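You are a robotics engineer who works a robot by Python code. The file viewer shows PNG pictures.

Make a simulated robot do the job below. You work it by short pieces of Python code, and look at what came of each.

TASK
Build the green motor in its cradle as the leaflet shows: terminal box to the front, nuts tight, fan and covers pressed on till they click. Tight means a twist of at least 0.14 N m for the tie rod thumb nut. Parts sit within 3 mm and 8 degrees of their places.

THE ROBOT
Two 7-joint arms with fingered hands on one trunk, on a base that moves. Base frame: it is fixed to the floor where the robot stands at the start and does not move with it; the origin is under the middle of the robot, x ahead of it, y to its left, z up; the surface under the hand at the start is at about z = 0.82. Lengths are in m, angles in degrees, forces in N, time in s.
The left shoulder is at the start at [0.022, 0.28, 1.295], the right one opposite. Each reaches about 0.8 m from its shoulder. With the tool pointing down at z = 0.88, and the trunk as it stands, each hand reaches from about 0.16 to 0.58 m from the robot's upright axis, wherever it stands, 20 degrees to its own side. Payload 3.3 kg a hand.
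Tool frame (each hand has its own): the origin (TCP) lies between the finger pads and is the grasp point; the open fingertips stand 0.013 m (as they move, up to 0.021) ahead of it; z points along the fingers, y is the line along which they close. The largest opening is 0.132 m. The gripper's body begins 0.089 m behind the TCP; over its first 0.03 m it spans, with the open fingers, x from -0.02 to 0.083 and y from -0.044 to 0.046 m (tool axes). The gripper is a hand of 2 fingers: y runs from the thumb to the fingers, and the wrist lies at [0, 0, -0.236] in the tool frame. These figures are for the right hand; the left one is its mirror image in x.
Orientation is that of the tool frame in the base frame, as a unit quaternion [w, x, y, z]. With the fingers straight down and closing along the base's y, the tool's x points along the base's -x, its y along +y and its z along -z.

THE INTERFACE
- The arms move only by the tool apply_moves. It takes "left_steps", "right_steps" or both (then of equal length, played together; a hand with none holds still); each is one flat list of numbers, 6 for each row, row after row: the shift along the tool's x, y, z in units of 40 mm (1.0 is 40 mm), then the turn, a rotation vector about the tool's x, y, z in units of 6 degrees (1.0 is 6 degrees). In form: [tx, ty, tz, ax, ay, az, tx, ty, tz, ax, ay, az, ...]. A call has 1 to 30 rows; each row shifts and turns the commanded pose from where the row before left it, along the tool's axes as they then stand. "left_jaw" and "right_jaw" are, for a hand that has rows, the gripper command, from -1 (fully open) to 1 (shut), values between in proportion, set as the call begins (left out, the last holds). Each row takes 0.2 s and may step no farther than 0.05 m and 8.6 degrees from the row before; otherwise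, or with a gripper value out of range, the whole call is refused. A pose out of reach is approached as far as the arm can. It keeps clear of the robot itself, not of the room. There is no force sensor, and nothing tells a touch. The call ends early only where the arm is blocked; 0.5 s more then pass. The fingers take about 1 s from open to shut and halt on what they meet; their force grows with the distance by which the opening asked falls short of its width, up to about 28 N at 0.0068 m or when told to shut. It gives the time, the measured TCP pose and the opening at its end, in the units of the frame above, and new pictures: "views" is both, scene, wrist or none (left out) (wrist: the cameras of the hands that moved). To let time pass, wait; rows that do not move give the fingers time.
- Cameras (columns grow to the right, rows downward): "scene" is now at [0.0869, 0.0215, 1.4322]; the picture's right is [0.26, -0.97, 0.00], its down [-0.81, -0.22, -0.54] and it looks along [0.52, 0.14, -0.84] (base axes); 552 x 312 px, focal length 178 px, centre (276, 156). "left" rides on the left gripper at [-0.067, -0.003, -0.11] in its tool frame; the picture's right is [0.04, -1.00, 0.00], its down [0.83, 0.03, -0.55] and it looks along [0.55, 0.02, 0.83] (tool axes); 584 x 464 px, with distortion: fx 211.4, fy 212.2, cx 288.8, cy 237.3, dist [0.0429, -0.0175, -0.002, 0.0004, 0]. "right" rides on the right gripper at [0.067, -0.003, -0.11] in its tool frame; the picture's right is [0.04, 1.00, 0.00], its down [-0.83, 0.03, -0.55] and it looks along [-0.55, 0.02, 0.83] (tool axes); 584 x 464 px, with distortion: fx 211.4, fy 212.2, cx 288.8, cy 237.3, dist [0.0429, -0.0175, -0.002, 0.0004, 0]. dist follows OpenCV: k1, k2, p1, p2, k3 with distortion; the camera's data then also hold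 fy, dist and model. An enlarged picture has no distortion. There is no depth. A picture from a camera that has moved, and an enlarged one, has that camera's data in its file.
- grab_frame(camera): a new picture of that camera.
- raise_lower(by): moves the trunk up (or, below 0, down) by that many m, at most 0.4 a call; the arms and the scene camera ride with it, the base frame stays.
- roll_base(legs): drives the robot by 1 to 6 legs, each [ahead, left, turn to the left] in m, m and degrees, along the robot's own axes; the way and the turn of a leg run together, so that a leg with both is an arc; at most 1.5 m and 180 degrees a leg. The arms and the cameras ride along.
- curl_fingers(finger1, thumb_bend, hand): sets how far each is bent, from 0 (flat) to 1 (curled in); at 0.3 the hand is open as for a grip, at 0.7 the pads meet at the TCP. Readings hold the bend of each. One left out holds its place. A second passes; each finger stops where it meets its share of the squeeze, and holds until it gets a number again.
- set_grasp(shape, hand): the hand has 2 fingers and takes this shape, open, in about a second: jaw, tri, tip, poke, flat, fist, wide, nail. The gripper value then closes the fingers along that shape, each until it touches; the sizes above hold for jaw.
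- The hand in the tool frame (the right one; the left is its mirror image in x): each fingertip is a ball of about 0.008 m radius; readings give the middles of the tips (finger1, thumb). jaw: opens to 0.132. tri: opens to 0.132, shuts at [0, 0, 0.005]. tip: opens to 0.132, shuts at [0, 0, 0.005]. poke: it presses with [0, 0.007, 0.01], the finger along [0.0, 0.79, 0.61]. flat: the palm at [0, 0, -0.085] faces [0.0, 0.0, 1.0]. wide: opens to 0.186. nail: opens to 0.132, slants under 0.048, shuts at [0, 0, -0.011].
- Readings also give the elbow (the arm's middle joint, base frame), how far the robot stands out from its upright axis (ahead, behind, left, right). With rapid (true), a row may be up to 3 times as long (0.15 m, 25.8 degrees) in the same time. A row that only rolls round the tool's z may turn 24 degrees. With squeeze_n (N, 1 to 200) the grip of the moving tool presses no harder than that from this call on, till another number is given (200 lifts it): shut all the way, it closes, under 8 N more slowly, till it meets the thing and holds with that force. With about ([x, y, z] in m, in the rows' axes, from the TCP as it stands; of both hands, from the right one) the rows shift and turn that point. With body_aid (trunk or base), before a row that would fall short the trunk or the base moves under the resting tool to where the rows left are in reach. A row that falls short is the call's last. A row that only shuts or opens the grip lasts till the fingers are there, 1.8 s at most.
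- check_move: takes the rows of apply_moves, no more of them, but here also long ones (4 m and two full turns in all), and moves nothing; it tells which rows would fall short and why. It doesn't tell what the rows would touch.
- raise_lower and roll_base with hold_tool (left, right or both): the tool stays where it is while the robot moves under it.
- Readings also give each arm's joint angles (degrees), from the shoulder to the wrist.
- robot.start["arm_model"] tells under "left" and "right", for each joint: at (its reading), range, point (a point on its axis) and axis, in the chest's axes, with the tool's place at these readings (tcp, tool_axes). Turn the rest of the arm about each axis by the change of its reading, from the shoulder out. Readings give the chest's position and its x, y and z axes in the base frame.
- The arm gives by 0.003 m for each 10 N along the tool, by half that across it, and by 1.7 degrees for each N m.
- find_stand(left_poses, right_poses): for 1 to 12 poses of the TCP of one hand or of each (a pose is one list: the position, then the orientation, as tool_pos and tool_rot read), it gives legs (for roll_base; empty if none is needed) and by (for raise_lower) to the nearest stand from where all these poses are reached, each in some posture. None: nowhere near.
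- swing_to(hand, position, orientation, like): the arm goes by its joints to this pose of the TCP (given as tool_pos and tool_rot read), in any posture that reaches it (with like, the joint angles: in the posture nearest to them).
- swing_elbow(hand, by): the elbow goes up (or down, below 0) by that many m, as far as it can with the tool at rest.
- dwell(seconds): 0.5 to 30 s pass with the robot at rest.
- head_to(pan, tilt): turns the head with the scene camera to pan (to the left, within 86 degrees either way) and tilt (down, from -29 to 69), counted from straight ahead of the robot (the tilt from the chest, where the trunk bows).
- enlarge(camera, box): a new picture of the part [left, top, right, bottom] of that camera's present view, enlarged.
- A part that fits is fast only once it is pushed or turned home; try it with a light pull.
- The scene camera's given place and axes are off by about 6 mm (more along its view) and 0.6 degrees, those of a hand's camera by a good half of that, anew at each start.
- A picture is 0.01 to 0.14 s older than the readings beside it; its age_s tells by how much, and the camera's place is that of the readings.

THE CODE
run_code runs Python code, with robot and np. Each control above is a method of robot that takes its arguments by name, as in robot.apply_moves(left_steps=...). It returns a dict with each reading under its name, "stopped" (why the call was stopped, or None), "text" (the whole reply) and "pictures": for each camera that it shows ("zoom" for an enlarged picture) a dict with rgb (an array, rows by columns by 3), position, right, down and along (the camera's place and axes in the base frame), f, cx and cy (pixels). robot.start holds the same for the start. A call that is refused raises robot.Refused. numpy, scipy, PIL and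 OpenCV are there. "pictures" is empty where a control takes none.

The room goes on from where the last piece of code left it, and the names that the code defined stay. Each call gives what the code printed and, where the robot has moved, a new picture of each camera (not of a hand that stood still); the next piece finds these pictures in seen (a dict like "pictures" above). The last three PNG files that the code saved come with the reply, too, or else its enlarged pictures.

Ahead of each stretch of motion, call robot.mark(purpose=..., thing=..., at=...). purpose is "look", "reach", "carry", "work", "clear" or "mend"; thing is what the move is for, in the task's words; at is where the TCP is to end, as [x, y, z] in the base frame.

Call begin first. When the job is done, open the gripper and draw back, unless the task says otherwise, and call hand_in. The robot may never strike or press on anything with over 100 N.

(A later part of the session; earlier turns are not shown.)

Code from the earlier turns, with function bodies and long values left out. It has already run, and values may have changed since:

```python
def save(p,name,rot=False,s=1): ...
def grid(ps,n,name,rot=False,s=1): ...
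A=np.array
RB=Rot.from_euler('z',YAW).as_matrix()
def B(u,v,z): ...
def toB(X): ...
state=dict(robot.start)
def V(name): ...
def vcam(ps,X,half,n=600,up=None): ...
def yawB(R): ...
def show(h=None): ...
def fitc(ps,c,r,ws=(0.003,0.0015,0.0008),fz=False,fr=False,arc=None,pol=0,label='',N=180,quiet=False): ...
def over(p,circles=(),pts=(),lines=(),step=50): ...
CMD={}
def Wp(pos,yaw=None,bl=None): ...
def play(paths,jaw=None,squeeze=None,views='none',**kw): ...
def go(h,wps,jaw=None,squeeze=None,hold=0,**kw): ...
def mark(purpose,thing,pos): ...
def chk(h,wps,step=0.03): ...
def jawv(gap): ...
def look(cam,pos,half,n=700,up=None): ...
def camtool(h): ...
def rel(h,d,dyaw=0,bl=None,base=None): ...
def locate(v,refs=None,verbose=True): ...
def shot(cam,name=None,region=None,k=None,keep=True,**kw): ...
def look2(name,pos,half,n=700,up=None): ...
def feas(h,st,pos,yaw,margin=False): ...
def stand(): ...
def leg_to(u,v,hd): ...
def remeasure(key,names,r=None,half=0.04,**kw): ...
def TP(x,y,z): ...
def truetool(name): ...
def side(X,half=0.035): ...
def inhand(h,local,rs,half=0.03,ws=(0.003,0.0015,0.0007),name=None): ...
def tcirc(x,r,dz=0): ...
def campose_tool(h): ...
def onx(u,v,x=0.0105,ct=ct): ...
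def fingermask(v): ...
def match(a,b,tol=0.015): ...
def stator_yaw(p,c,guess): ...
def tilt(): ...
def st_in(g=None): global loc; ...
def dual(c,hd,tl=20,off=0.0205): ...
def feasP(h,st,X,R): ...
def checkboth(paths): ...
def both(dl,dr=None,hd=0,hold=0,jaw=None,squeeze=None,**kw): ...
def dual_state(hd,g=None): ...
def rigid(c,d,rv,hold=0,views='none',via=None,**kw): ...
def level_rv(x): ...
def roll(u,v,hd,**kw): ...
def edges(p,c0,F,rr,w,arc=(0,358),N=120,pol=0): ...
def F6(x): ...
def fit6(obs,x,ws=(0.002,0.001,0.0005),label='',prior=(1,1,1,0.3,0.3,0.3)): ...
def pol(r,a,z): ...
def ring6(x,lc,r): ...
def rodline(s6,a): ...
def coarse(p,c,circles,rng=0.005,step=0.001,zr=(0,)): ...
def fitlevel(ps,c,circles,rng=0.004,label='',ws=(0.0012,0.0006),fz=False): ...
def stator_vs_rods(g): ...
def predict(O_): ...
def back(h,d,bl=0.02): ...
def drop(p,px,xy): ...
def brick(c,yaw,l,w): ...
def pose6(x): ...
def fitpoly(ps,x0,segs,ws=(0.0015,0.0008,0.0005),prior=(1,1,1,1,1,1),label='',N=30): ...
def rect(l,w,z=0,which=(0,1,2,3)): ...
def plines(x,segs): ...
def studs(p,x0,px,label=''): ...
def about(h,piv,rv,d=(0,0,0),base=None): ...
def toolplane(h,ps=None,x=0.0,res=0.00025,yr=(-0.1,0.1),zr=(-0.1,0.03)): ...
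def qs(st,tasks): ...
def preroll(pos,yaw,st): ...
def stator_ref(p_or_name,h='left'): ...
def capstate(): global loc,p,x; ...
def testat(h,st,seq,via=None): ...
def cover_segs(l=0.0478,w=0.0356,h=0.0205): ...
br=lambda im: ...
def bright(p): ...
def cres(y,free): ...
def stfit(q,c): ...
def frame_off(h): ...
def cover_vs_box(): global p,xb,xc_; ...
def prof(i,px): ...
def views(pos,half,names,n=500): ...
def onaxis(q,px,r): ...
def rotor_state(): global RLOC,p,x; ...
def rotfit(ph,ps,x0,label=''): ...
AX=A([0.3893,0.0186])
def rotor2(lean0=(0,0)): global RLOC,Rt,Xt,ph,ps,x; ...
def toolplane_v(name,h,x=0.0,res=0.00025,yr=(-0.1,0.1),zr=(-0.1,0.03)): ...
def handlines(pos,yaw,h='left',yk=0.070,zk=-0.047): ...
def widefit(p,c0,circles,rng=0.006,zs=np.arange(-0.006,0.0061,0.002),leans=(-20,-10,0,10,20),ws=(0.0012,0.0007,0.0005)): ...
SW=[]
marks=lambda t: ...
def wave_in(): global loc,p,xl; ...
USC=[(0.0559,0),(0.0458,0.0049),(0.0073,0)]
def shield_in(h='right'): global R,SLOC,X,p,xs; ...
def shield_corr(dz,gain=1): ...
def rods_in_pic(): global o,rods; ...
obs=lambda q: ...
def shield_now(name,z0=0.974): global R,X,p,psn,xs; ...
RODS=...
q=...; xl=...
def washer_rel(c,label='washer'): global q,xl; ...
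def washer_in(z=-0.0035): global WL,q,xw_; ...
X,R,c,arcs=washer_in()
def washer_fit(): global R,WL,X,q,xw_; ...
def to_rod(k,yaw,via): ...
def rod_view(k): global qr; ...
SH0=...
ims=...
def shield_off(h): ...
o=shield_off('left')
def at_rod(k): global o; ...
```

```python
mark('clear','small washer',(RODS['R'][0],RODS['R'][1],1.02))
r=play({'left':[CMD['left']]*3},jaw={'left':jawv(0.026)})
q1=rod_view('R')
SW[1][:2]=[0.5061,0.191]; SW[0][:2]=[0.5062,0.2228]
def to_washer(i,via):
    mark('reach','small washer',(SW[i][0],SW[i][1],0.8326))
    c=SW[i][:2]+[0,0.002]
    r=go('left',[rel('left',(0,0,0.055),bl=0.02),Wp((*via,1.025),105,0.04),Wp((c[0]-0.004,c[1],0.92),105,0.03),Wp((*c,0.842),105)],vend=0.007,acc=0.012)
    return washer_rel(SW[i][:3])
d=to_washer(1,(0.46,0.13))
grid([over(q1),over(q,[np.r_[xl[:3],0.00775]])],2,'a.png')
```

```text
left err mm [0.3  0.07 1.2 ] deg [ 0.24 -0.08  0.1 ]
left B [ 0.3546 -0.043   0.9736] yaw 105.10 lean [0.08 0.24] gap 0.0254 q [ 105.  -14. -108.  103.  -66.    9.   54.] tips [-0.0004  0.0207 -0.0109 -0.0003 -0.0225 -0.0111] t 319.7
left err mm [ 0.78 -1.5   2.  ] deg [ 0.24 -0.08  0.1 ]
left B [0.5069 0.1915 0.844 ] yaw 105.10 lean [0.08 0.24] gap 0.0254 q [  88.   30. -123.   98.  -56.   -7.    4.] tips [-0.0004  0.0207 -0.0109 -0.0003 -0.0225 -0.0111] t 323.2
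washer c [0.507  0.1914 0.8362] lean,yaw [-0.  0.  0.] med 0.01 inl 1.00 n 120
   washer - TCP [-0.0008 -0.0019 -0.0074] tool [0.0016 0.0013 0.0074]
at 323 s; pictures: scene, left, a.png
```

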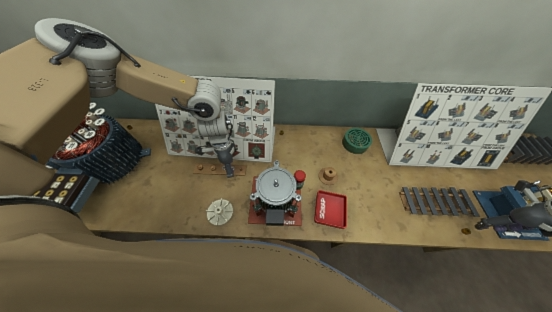

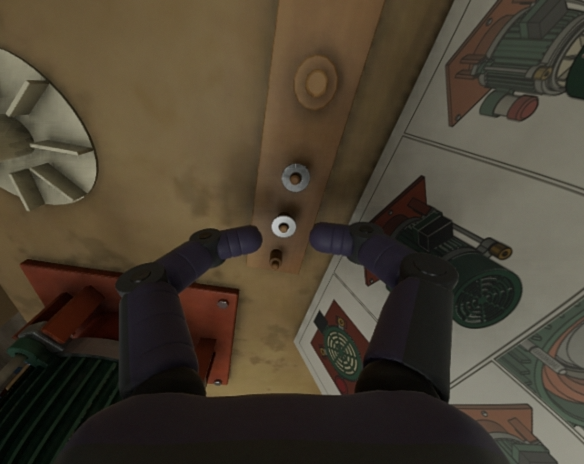

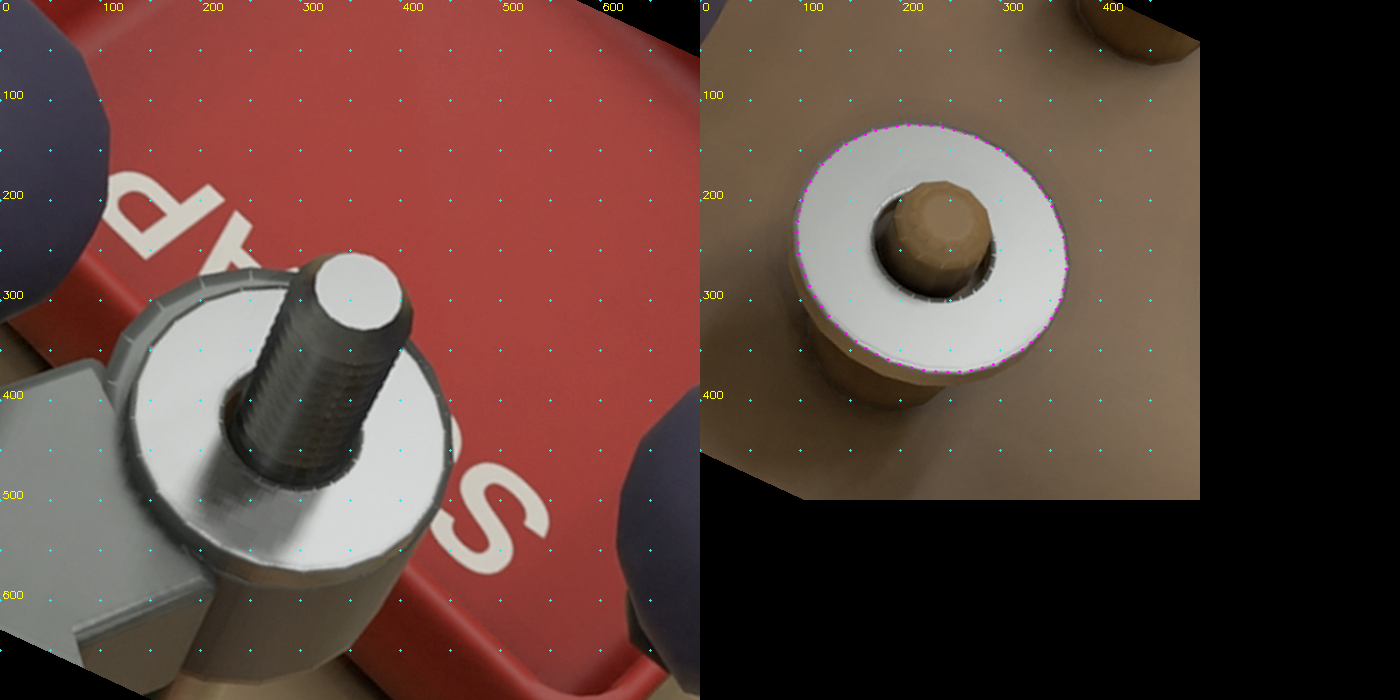

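```python
def pick_washer(i,d,k):
    R=CMD['left'][1]; b=toB(R@A([0,-0.0007,0]))
    go('left',[rel('left',(d[0]-b[0],d[1]-b[1],-0.004),bl=0.002),rel('left',(d[0]-b[0],d[1]-b[1],d[2]-0.0034))],vmax=0.005,acc=0.005,vend=0.003)
    d=washer_rel(SW[i][:3]); e=d-b-[0,0,0.0034]; print('residual',e)
    if abs(e[2])>0.0018 or np.hypot(*e[:2])>0.002: return False
    play({'left':[rel('left',e*[0.8,0.8,1])]*7},jaw={'left':1},squeeze=5)
    if not 0.006<state['left_finger_gap']<0.012: return False
    mark('carry','small washer',(RODS[k][0],RODS[k][1],0.973))
    go('left',[rel('left',(0,0,0.009))],vmax=0.003,acc=0.002,vend=0.003)
    washer_fit(); save(over(q,lines=[tcirc(xw_,0.00775),tcirc(xw_,0.0036)]),'a.png'); return True
print(pick_washer(1,d,'B'))
```

```text
left err mm [-0.04 -0.81  1.28] deg [ 0.24 -0.08  0.1 ]
left B [0.5046 0.1902 0.8325] yaw 105.10 lean [0.08 0.24] gap 0.0254 q [  86.   29. -124.   96.  -55.   -8.    3.] tips [-0.0004  0.0207 -0.0109 -0.0003 -0.0225 -0.0111] t 324.0
washer c [0.5062 0.1897 0.8366] lean,yaw [-0.  0. -0.] med 0.02 inl 1.00 n 120
   washer - TCP [0.001  0.0003 0.004 ] tool [ 0.     -0.0011 -0.004 ]
residual [0.0004 0.0001 0.0006]
left err mm [-0.74 -0.86  2.05] deg [ 0.24 -0.08  0.1 ]
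left B [0.5041 0.1902 0.8339] yaw 105.10 lean [0.08 0.24] gap 0.0079 q [  86.   30. -124.   96.  -55.   -8.    3.] tips [-0.0002  0.011  -0.0107 -0.0003 -0.014  -0.0114] t 326.2
left err mm [1.16 1.22 1.45] deg [ 0.24 -0.08  0.1 ]
left B [0.506  0.1922 0.8423] yaw 105.10 lean [0.08 0.24] gap 0.0075 q [  87.   30. -123.   98.  -56.   -7.    4.] tips [-0.0002  0.011  -0.0107 -0.0003 -0.014  -0.0114] t 327.3
washer c [0.509  0.1903 0.8398] lean,yaw [-0.    4.05  0.  ] med 0.03 inl 0.97 n 471
   in tool [ 0.0025 -0.0013  0.0014]
True
at 327 s; pictures: scene, left, a.png
```

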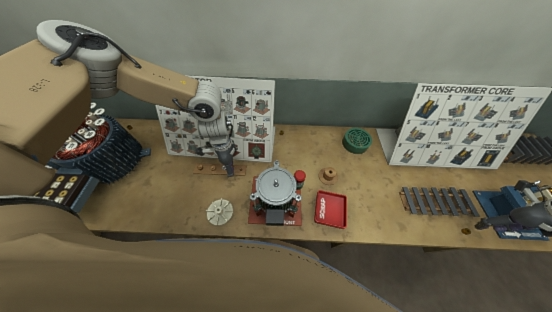

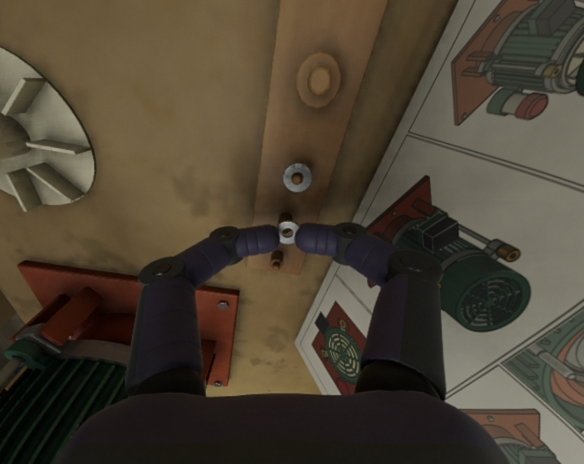

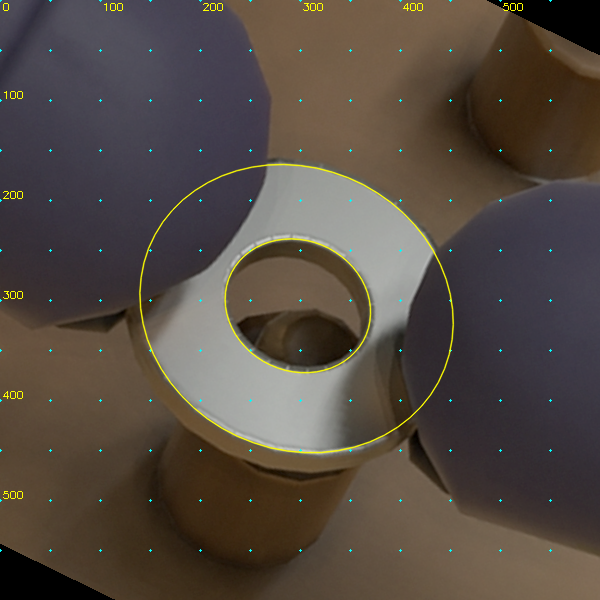

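```python
def washer_fit():
    global q,xw_,WL,X,R
    X,R,c,arcs=washer_in(-0.002); y=yawB(R)
    c=coarse(q,c,[(0.0036,0)],rng=0.002,step=0.0004)
    xw_=fit6([(q,(0,0,0),r_,ar) for r_,_,ar in arcs]+[(q,(0,0,0),0.0036,(y+110,y+250))],np.r_[c,0,0,0],ws=(0.0006,0.0003),label='washer',prior=(1,1,1e-7,1e-6,1e-6,1e-6))
    WL=R.T@RB@(xw_[:3]-X); print('   in tool',WL)
washer_fit(); WL=WL+[0,-0.0005,0]
r=to_rod('B',135,(0.475,0.08))
d=at_rod('B')
```

```text
washer c [0.5085 0.1923 0.8432] lean,yaw [-0.  0.  0.] med 0.06 inl 0.98 n 465
   in tool [ 0.0004 -0.0014 -0.002 ]
left err mm [-0.4  -1.17 -0.1 ] deg [ 0.11  0.2  -0.28]
left B [0.4571 0.0186 0.9929] yaw 134.72 lean [-0.2   0.11] gap 0.0072 q [ 107.    3. -111.   99.  -67.   13.   63.] tips [-0.0002  0.011  -0.0107 -0.0003 -0.014  -0.0114] t 330.3
washer c [0.4615 0.019  0.9954] lean,yaw [-0.  0. -0.] med 0.07 inl 0.88 n 470
   in tool [ 0.0009 -0.0017 -0.002 ]
  shield c [0.391  0.0182 0.9721] lean,yaw [-0. -0. -0.] med 0.05 inl 0.98 n 285
rod - washer [-0.0007  0.0011 -0.0093]
at 330 s; pictures: scene, left, a.png
```

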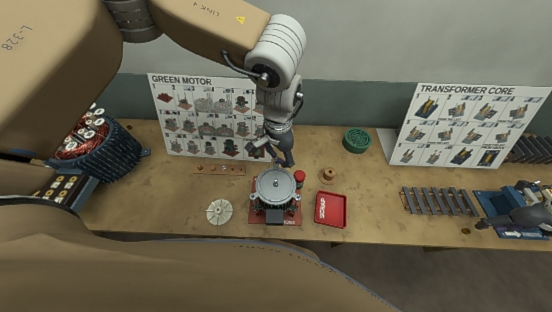

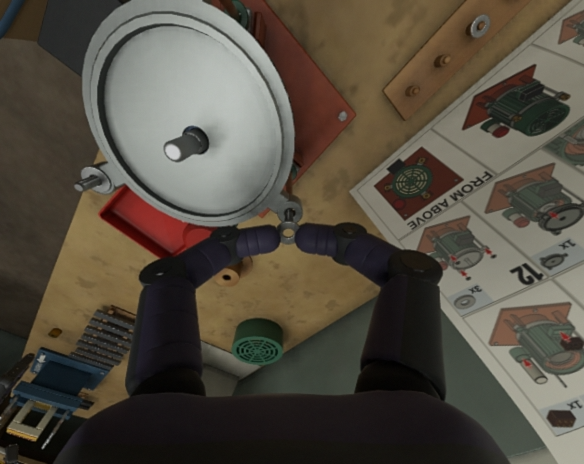

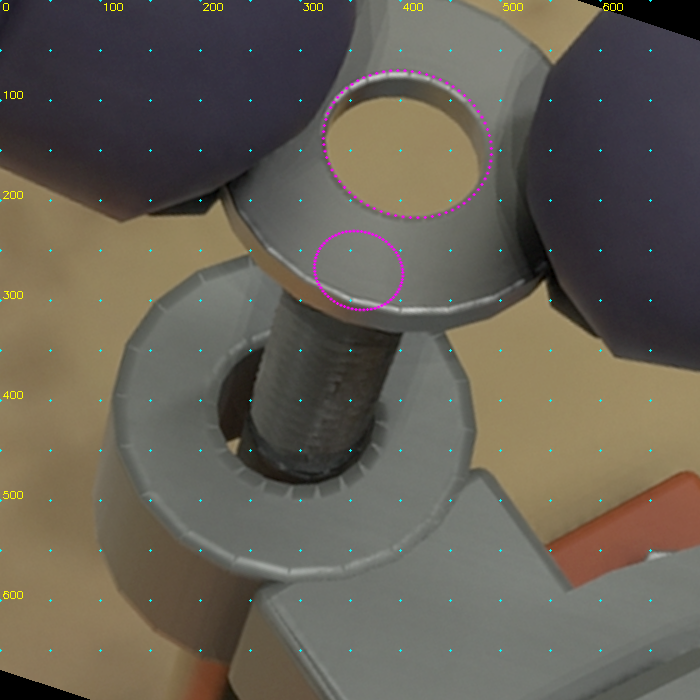

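```python
def seat_washer(k,d):
    go('left',[rel('left',(d[0],d[1],d[2]+0.0028))],vmax=0.004,acc=0.004)
    d=at_rod(k); q1=qr
    if np.hypot(*d[:2])>0.0016: return False
    tot=-d[2]+0.0105
    play({'left':[rel('left',(d[0],d[1],-tot*f)) for f in (0.05,0.2,0.42,0.65,0.85,1)]})
    q2=rod_view(k); washer_fit(); o=shield_off('left'); print('washer z',xw_[2]-o[2])
    grid([over(q1),over(q2,[np.r_[xw_[:3],0.0036]])],2,'a.png'); return True
print(seat_washer('B',d))
```

```text
left err mm [-0.47 -0.05 -0.13] deg [ 0.06  0.1  -0.28]
left B [0.4563 0.0209 0.9864] yaw 134.72 lean [-0.1   0.06] gap 0.0072 q [ 107.    3. -112.  100.  -67.   12.   63.] tips [-0.0002  0.011  -0.0107 -0.0003 -0.014  -0.0114] t 331.1
washer c [0.4597 0.0202 0.9894] lean,yaw [-0.  0. -0.] med 0.10 inl 0.89 n 479
   in tool [ 0.0007 -0.002  -0.002 ]
  shield c [0.39   0.018  0.9718] lean,yaw [-0.  0.  0.] med 0.05 inl 0.97 n 280
rod - washer [ 0.0001 -0.0003 -0.0036]
left err mm [ 1.21 -0.06  1.33] deg [ 0.11  0.2  -0.28]
left B [0.4581 0.0206 0.9738] yaw 134.72 lean [-0.2   0.11] gap 0.0075 q [ 105.    3. -113.   99.  -66.   11.   63.] tips [-0.0002  0.011  -0.0107 -0.0003 -0.014  -0.0114] t 332.7
washer c [0.459  0.0201 0.975 ] lean,yaw [-0.  0.  0.] med 0.11 inl 0.82 n 317
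   in tool [ 0.0008 -0.002  -0.002 ]
  shield c [0.389  0.0178 0.9713] lean,yaw [-0.  0.  0.] med 0.04 inl 0.97 n 266
washer z 0.9755408946732383
True
at 333 s; pictures: scene, left, a.png
```

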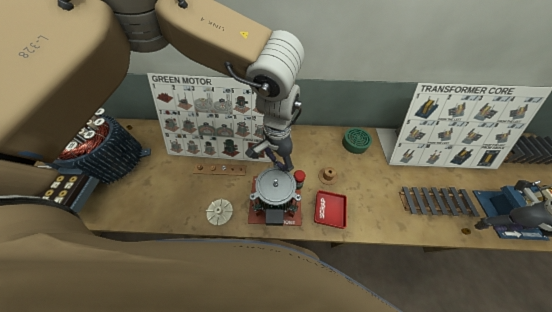

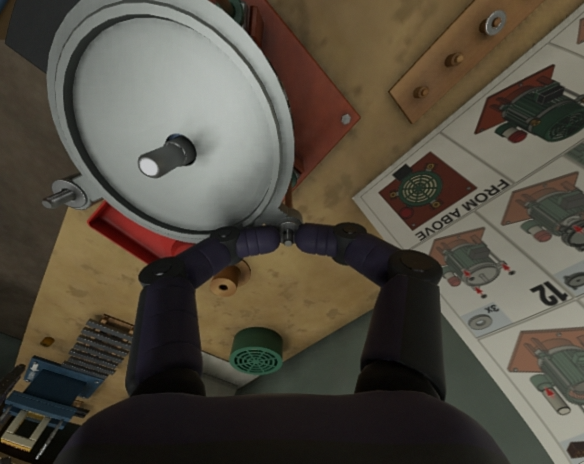

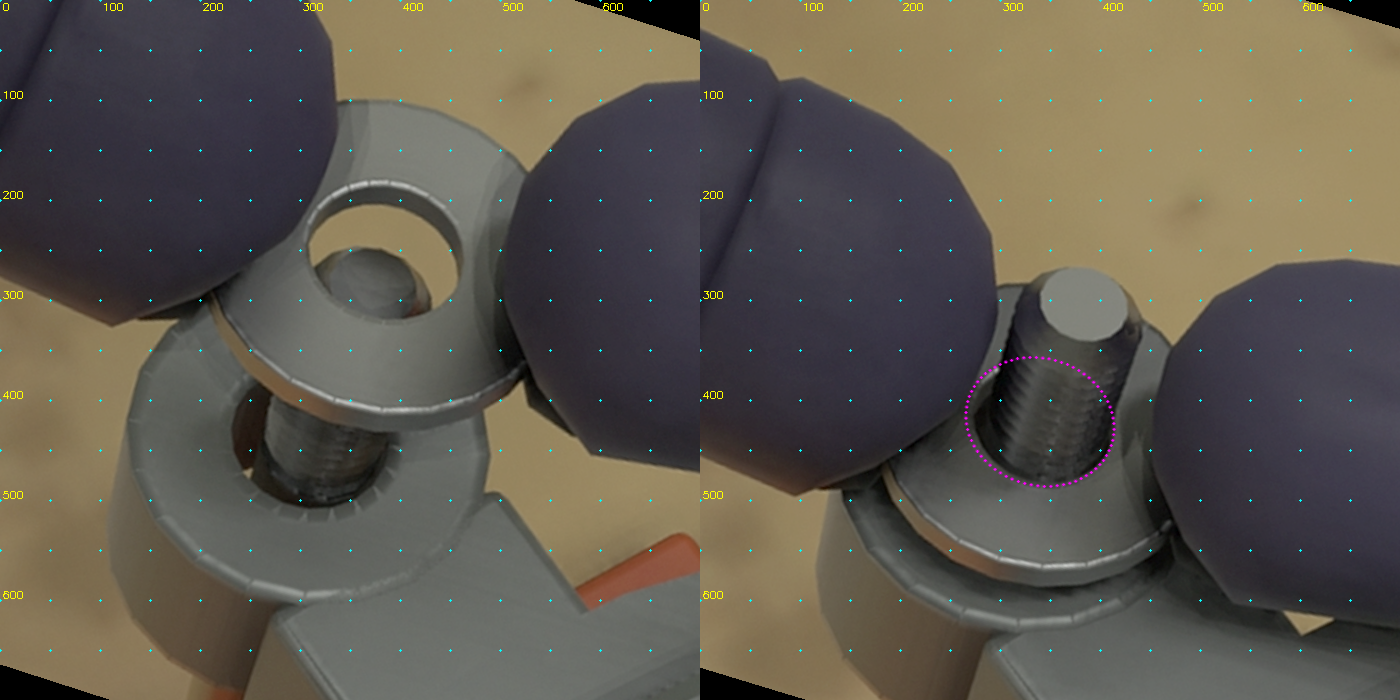

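```python
import inspect, time
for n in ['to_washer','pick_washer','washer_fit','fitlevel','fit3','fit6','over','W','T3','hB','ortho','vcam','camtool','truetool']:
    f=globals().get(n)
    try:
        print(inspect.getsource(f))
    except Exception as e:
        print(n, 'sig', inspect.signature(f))
show('left'); show('right'); print(SW)
save(over(rod_view('B')),'a.png')
```

```text
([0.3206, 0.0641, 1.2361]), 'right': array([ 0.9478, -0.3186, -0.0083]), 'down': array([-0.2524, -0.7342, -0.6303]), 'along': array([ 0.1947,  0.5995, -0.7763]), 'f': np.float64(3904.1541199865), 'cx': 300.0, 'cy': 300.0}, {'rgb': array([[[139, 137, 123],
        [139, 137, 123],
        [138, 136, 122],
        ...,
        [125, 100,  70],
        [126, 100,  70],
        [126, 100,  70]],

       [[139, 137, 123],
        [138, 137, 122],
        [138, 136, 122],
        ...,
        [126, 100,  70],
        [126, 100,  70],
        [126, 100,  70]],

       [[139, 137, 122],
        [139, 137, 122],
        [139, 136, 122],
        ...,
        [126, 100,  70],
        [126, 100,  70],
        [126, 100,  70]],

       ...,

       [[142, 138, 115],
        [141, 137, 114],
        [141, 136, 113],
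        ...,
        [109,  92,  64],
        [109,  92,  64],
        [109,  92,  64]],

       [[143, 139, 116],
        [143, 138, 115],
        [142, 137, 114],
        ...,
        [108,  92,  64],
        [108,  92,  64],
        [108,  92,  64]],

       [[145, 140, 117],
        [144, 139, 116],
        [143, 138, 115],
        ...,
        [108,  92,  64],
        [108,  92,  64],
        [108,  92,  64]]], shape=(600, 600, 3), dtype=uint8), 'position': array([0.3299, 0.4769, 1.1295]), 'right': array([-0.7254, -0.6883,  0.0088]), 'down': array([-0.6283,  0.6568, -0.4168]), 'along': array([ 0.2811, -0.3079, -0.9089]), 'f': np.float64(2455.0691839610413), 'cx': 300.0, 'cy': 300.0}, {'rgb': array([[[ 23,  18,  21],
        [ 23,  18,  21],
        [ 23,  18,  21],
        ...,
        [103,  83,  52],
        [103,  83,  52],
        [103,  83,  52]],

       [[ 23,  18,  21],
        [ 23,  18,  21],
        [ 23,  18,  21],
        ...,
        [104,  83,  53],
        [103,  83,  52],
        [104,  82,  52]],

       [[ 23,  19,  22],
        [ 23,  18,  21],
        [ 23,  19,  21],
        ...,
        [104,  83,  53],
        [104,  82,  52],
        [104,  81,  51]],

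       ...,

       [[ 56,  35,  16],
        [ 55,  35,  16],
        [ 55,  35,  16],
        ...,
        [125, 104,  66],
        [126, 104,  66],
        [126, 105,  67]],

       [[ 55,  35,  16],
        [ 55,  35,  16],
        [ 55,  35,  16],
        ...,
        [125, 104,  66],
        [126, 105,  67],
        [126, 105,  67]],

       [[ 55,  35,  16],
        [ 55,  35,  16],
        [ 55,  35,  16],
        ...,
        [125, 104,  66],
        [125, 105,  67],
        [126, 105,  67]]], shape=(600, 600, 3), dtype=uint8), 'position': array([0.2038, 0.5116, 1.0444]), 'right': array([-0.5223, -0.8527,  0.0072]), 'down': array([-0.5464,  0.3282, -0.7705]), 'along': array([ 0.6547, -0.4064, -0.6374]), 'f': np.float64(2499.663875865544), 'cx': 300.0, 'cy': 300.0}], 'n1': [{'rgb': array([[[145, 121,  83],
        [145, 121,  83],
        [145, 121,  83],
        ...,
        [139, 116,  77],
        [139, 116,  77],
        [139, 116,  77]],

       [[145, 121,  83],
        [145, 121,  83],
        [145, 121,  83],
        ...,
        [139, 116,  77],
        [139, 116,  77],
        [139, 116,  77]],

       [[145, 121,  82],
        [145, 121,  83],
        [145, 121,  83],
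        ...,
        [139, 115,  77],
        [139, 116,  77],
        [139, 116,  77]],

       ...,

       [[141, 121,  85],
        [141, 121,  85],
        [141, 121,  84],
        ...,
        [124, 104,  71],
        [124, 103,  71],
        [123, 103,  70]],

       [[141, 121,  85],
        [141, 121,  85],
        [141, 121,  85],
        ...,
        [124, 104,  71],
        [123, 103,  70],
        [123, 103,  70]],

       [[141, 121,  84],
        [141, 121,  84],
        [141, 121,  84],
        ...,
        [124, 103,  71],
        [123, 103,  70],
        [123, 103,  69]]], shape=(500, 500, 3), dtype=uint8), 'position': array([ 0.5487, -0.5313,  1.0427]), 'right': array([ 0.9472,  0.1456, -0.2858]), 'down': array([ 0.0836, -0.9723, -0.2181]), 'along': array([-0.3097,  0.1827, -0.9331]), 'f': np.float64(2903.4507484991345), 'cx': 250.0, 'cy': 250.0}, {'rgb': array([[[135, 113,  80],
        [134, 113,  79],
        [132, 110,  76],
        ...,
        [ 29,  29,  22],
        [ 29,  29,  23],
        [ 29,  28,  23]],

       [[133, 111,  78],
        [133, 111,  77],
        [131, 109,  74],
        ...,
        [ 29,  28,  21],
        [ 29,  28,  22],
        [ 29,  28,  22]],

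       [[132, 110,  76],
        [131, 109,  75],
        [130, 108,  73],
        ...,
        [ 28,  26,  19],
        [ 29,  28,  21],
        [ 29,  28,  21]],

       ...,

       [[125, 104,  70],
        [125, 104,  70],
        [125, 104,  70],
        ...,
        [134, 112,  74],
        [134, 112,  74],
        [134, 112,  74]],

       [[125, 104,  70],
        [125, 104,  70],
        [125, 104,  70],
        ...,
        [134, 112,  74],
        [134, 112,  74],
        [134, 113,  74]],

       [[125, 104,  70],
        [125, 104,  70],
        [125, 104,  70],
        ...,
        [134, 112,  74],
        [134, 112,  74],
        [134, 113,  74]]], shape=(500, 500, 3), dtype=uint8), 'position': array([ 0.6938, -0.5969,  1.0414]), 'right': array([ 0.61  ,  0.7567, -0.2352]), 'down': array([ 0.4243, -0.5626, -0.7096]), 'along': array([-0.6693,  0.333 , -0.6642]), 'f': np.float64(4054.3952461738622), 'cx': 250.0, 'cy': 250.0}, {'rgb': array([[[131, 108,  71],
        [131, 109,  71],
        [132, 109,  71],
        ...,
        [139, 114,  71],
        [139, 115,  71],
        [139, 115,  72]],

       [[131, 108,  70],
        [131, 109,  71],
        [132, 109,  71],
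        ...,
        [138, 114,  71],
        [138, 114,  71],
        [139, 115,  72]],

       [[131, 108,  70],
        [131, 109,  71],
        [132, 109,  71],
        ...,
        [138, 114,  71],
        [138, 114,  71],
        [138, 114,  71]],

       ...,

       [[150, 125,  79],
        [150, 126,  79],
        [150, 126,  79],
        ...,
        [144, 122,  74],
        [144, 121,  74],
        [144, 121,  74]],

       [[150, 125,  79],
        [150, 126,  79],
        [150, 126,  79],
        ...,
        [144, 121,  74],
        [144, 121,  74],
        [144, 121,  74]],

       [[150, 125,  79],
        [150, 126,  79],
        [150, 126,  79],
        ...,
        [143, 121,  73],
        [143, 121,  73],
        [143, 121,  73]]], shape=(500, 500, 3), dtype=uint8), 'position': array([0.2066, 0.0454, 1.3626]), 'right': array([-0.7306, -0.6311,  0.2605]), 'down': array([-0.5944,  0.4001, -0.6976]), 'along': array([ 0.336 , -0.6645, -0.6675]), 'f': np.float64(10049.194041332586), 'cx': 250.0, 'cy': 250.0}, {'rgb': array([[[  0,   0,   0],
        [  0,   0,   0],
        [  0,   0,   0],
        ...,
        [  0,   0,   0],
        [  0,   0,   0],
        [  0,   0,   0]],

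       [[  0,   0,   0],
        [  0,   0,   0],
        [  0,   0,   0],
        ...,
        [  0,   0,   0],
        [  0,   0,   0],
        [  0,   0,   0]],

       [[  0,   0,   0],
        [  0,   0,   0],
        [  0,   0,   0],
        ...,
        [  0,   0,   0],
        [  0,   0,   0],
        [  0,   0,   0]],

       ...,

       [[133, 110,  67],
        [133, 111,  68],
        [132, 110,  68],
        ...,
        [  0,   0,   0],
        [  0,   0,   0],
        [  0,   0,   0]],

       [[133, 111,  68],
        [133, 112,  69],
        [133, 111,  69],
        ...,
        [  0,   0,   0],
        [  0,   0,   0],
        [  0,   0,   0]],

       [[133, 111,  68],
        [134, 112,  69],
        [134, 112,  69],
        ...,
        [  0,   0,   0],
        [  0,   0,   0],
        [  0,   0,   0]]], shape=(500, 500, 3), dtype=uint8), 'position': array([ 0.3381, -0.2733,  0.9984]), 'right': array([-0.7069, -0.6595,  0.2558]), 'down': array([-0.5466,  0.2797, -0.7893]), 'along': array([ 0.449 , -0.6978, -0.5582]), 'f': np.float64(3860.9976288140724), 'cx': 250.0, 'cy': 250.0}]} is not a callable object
at 333 s; pictures: none, as the robot has not moved
```

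```python
show('left'); show('right'); print([np.round(s,4) for s in SW] if isinstance(SW,(list,tuple)) else type(SW))
save(over(rod_view('B')),'a.png')
```

```text
left B [0.4581 0.0206 0.9738] yaw 134.72 lean [-0.2   0.11] gap 0.0075 q [ 105.    3. -113.   99.  -66.   11.   63.] tips [-0.0002  0.011  -0.0107 -0.0003 -0.014  -0.0114] t 332.7
right B [ 0.3289 -0.6013  0.8978] yaw 178.07 lean [-0.05  0.47] gap 0.0334 q [ 106.   60. -144.   76.  -52.   17. -172.] tips [ 0.0002  0.0245  0.0057 -0.0001 -0.025   0.0047] t 332.7
[array([0.5062, 0.2228, 0.8362, 0.0079]), array([0.5061, 0.191 , 0.8362, 0.0079]), array([0.5066, 0.1585, 0.8362, 0.0079])]
at 333 s; pictures: a.png
```

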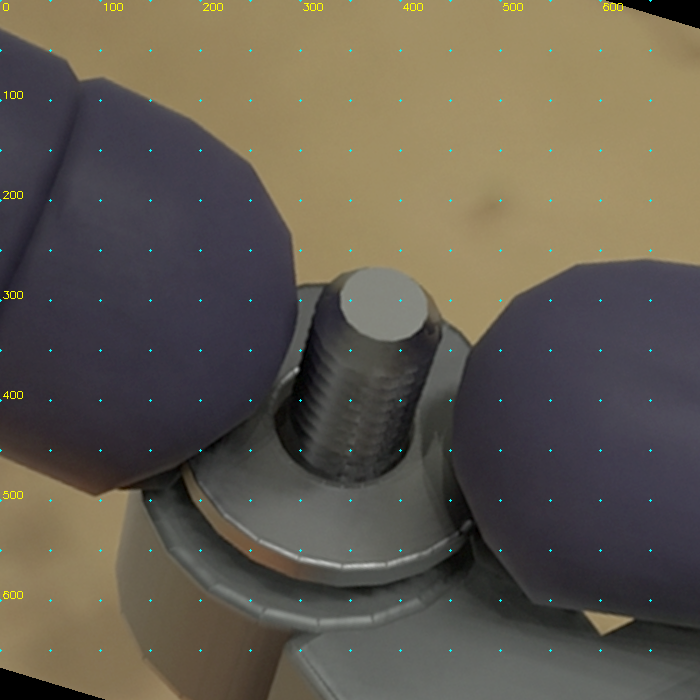

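```python
mark('clear','small washer',(0.458,0.0206,0.974))
play({'left':[CMD['left']]*3},jaw={'left':jawv(0.026)})
save(over(rod_view('B')),'a.png')
```

```text
left err mm [ 1.33 -0.4   1.43] deg [ 0.11  0.2  -0.28]
left B [0.4582 0.0203 0.9739] yaw 134.72 lean [-0.2   0.11] gap 0.0264 q [ 105.    3. -113.   99.  -66.   11.   63.] tips [ 0.0006  0.0213 -0.011  -0.0003 -0.022  -0.0104] t 334.3
at 334 s; pictures: scene, left, a.png
```

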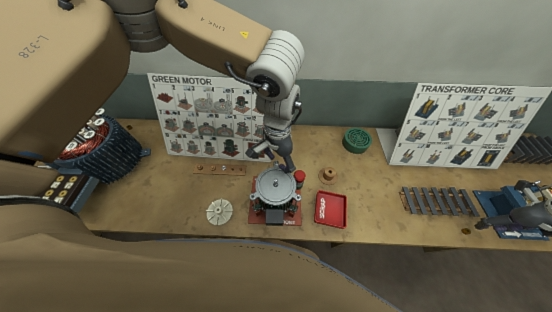

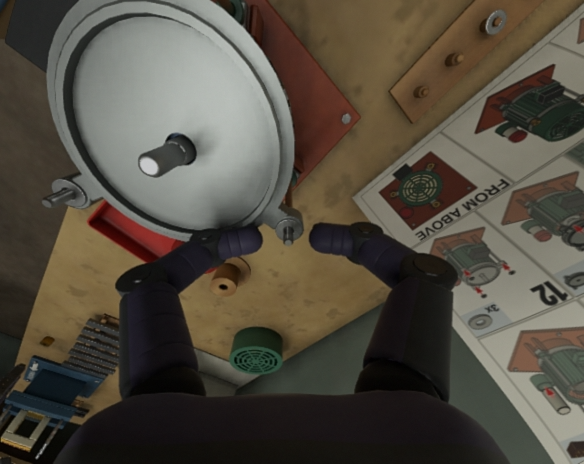

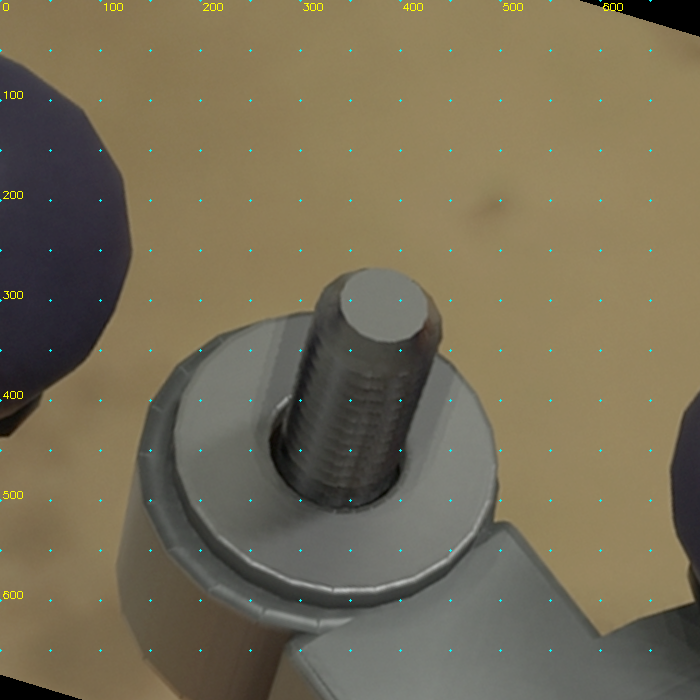

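```python
d=to_washer(0,(0.475,0.13))
save(over(q,[np.r_[xl[:3],0.0079]]),'a.png')
```

```text
left err mm [ 0.56 -1.5  -0.4 ] deg [ 0.08  0.24 -0.16]
left B [0.5068 0.2233 0.8416] yaw 104.84 lean [-0.24  0.08] gap 0.0267 q [  88.   36. -124.   99.  -55.   -7.   -1.] tips [ 0.0006  0.0213 -0.011  -0.0003 -0.022  -0.0104] t 337.5
washer c [0.5062 0.2232 0.8362] lean,yaw [-0.  0.  0.] med 0.02 inl 1.00 n 120
   washer - TCP [-0.0008 -0.0004 -0.0055] tool [0.0002 0.0008 0.0056]
at 338 s; pictures: scene, left, a.png
```

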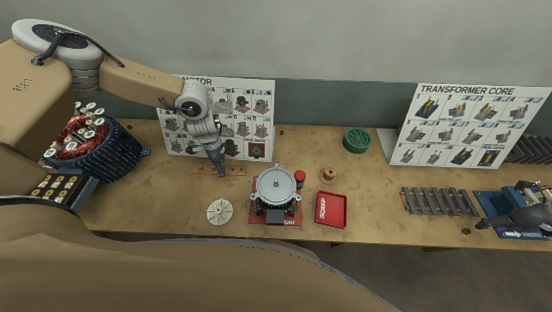

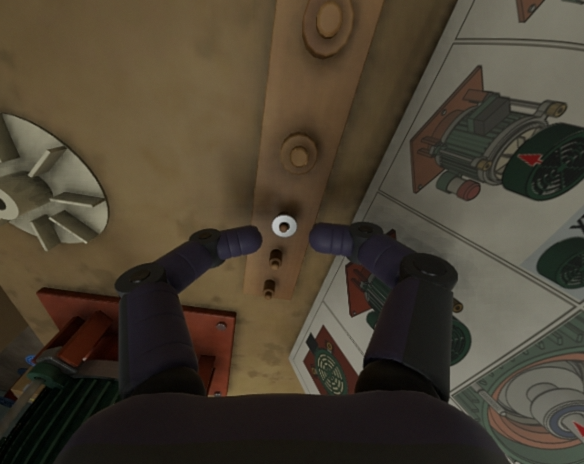

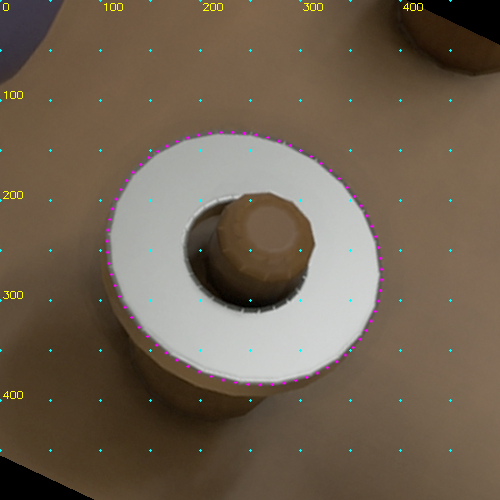

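```python
print(pick_washer(0,d,'L'))
```

```text
left err mm [-0.67  0.68  1.35] deg [ 0.08  0.24 -0.16]
left B [0.5041 0.2249 0.8344] yaw 104.84 lean [-0.24  0.08] gap 0.0267 q [  87.   35. -124.   98.  -54.   -8.   -2.] tips [ 0.0006  0.0213 -0.011  -0.0003 -0.022  -0.0104] t 338.5
washer c [0.5057 0.2231 0.8348] lean,yaw [-0.  0.  0.] med 0.02 inl 1.00 n 120
   washer - TCP [ 0.0008 -0.0008  0.0021] tool [ 0.0009 -0.0006 -0.0021]
residual [ 0.0001 -0.001  -0.0013]
left err mm [-0.68 -0.87  1.3 ] deg [ 0.08  0.24 -0.16]
left B [0.5042 0.2226 0.833 ] yaw 104.84 lean [-0.24  0.08] gap 0.0088 q [  87.   35. -124.   98.  -54.   -8.   -1.] tips [-0.0003  0.011  -0.0109 -0.0002 -0.0144 -0.0116] t 339.9
left err mm [ 0.72 -0.3   0.9 ] deg [ 0.08  0.08 -0.16]
left B [0.5056 0.2232 0.8416] yaw 104.84 lean [-0.08  0.08] gap 0.0078 q [  88.   36. -124.  100.  -55.   -8.   -1.] tips [-0.0003  0.011  -0.0109 -0.0004 -0.0134 -0.0109] t 341.0
washer c [0.5081 0.2239 0.8437] lean,yaw [-0.  0.  0.] med 0.07 inl 0.99 n 471
   in tool [ 0.0004 -0.0015 -0.002 ]
True
at 341 s; pictures: scene, left, a.png
```

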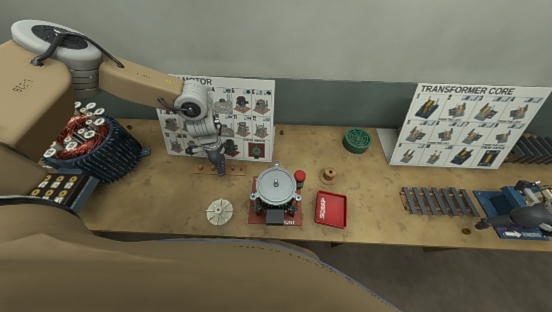

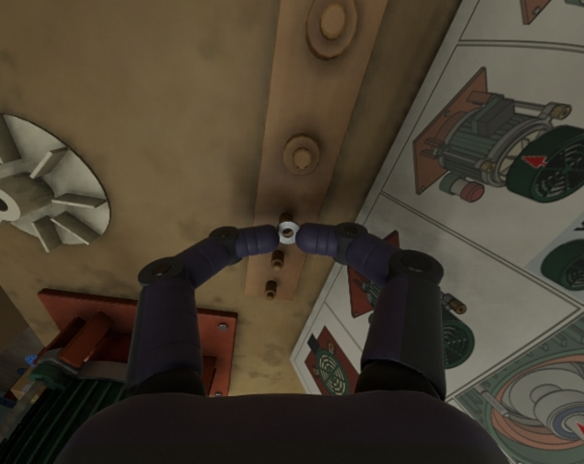

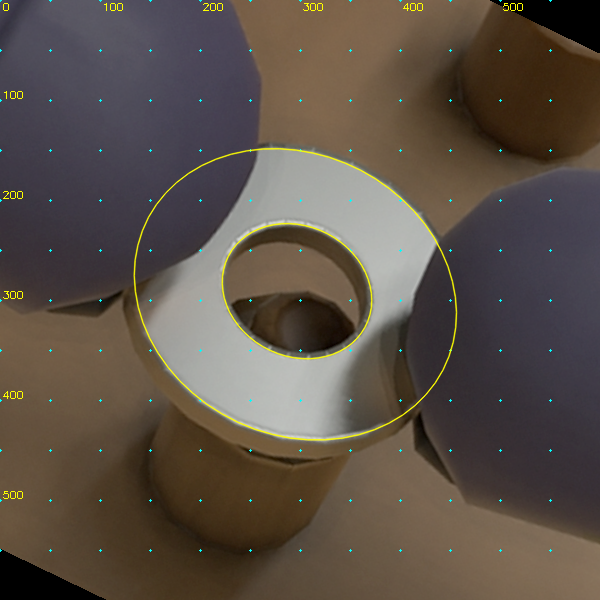

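```python
to_rod('L',105,(0.43,0.15)); d=at_rod('L')
```

```text
left err mm [ 0.91 -1.55  1.6 ] deg [ 0.08  0.24 -0.16]
left B [0.352  0.0769 0.9946] yaw 104.84 lean [-0.24  0.08] gap 0.0078 q [ 109.    7. -107.  133.  -67.    4.   61.] tips [-0.0003  0.011  -0.0109 -0.0004 -0.0134 -0.0109] t 344.1
washer c [0.3543 0.0756 0.9966] lean,yaw [-0.  0. -0.] med 0.06 inl 1.00 n 479
   in tool [ 0.0008 -0.0018 -0.002 ]
  shield c [0.3894 0.0177 0.972 ] lean,yaw [0. 0. 0.] med 0.07 inl 0.95 n 190
rod - washer [-0.0016  0.0015 -0.0104]
at 344 s; pictures: scene, left, a.png
```

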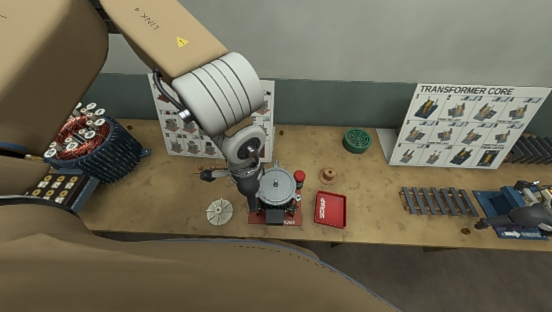

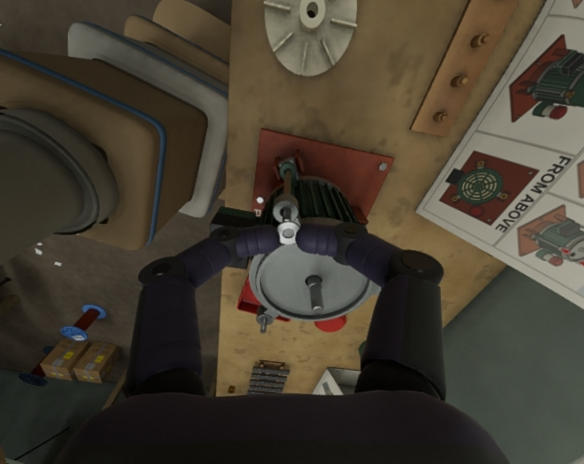

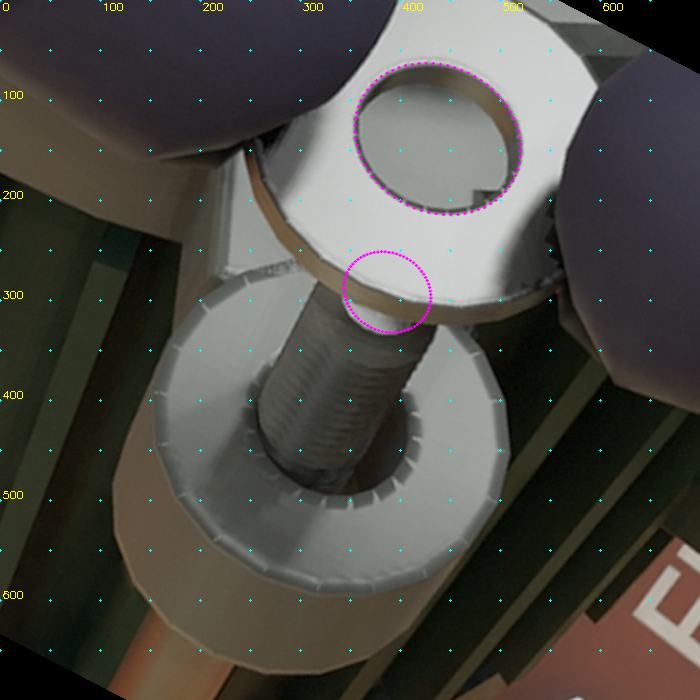

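```python
print(seat_washer('L',d))
```

```text
left err mm [ 1.83 -0.69  1.96] deg [ 0.08  0.24 -0.16]
left B [0.3513 0.0792 0.9874] yaw 104.84 lean [-0.24  0.08] gap 0.0078 q [ 108.    6. -108.  133.  -66.    2.   61.] tips [-0.0003  0.011  -0.0109 -0.0004 -0.0134 -0.0109] t 344.8
washer c [0.351  0.0775 0.9893] lean,yaw [-0.  0. -0.] med 0.07 inl 1.00 n 480
   in tool [ 0.0008 -0.0017 -0.002 ]
  shield c [0.3881 0.0181 0.972 ] lean,yaw [-0. -0.  0.] med 0.06 inl 0.94 n 202
rod - washer [ 0.0004  0.0001 -0.0031]
left err mm [ 0.58 -1.06  2.37] deg [ 0.08  0.08 -0.16]
left B [0.3505 0.0789 0.9742] yaw 104.84 lean [-0.08  0.08] gap 0.0082 q [ 107.    6. -110.  132.  -65.    0.   61.] tips [-0.0001  0.0108 -0.0108 -0.0004 -0.0134 -0.0109] t 346.4
washer c [0.3526 0.0779 0.9767] lean,yaw [-0.  0. -0.] med 0.12 inl 0.80 n 313
   in tool [ 0.0011 -0.002  -0.002 ]
  shield c [0.389  0.0186 0.9724] lean,yaw [-0. -0. -0.] med 0.09 inl 0.91 n 196
washer z 0.9762007574215052
True
at 346 s; pictures: scene, left, a.png
```

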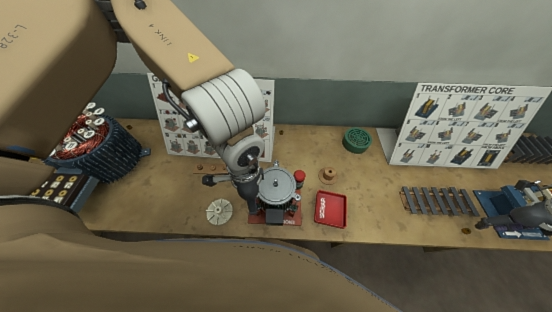

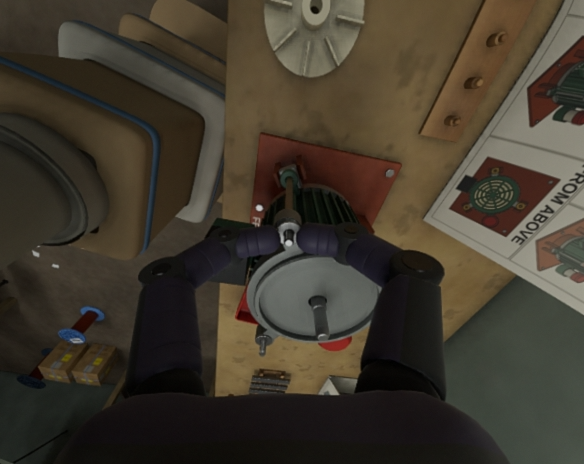

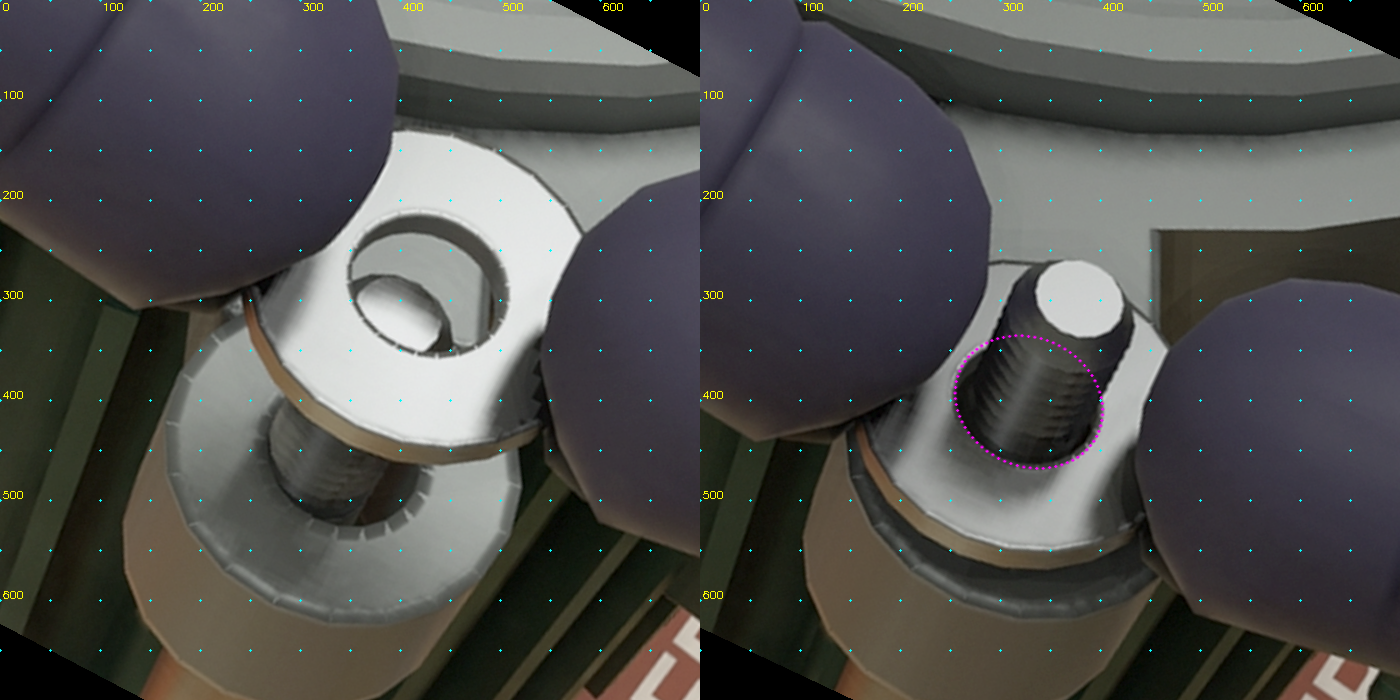

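```python
mark('clear','small washer',(0.385,0.27,1.06))
play({'left':[CMD['left']]*3},jaw={'left':jawv(0.026)})
qa=rod_view('L')
save(over(qa),'a.png')
chk('left',[rel('left',(0,0,0.05),bl=0.02),Wp((0.385,0.27,1.06),85)])
```

```text
left err mm [-0.83 -0.89  2.37] deg [ 0.08  0.24 -0.16]
left B [0.3491 0.0791 0.9742] yaw 104.84 lean [-0.24  0.08] gap 0.0245 q [ 107.    6. -110.  132.  -65.    0.   61.] tips [ 0.0004  0.0213 -0.0115  0.0004 -0.0219 -0.0114] t 347.9
9 rows: left hand would fall short: row 5, 6, 7, 8, 9 (row 5: joint 3, 4 at its end (1 is at the shoulder); short by 0.009 m and 1.0 degrees; the last pose is in reach with the trunk moved by -0.1 m; with body_aid the robot looks for a pl
    at [[0.365, 0.164, 1.039], [0.37, 0.191, 1.044], [0.375, 0.217, 1.049], [0.38, 0.244, 1.055], [0.385, 0.27, 1.06]]
at 348 s; pictures: scene, left, a.png
```

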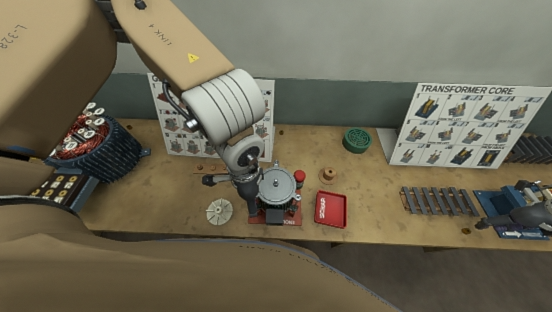

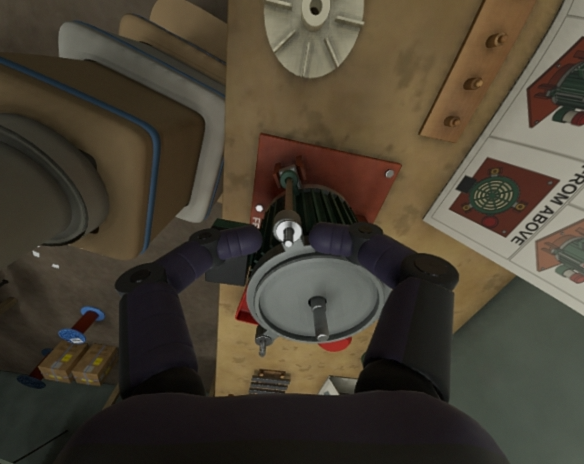

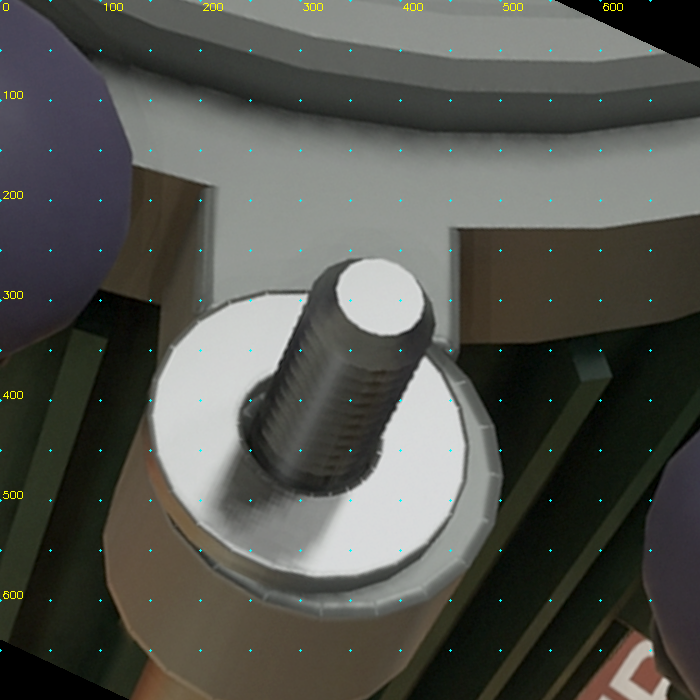

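```python
wps=[rel('left',(0,0,0.045),bl=0.02),Wp((0.46,0.26,1.04),95)]
r=chk('left',wps)
if 'short' not in r['text'].split('\n')[0]:
    mark('clear','small washer',(0.46,0.26,1.04)); go('left',wps)
    shot('left','x0_left')
```

```text
9 rows: every row is in reach
left err mm [1.36 1.15 0.4 ] deg [ 0.09  0.07 -0.2 ]
left B [0.4614 0.2611 1.0404] yaw 94.80 lean [-0.07  0.09] gap 0.0245 q [ 125.   50. -122.  131.  -73.   13.    4.] tips [ 0.0004  0.0213 -0.0115  0.0004 -0.0219 -0.0114] t 350.2
locate x0_left feat 1917 pts 546 nz(B mm) [-0.04  0.19 -0.28] [ 0.08  0.04 -0.06] sd [0.13 0.1  0.06 0.02 0.02 0.01]
at 350 s; pictures: scene, left, 2380_zoom.png, 2381_zoom.png, 2382_zoom.png
```

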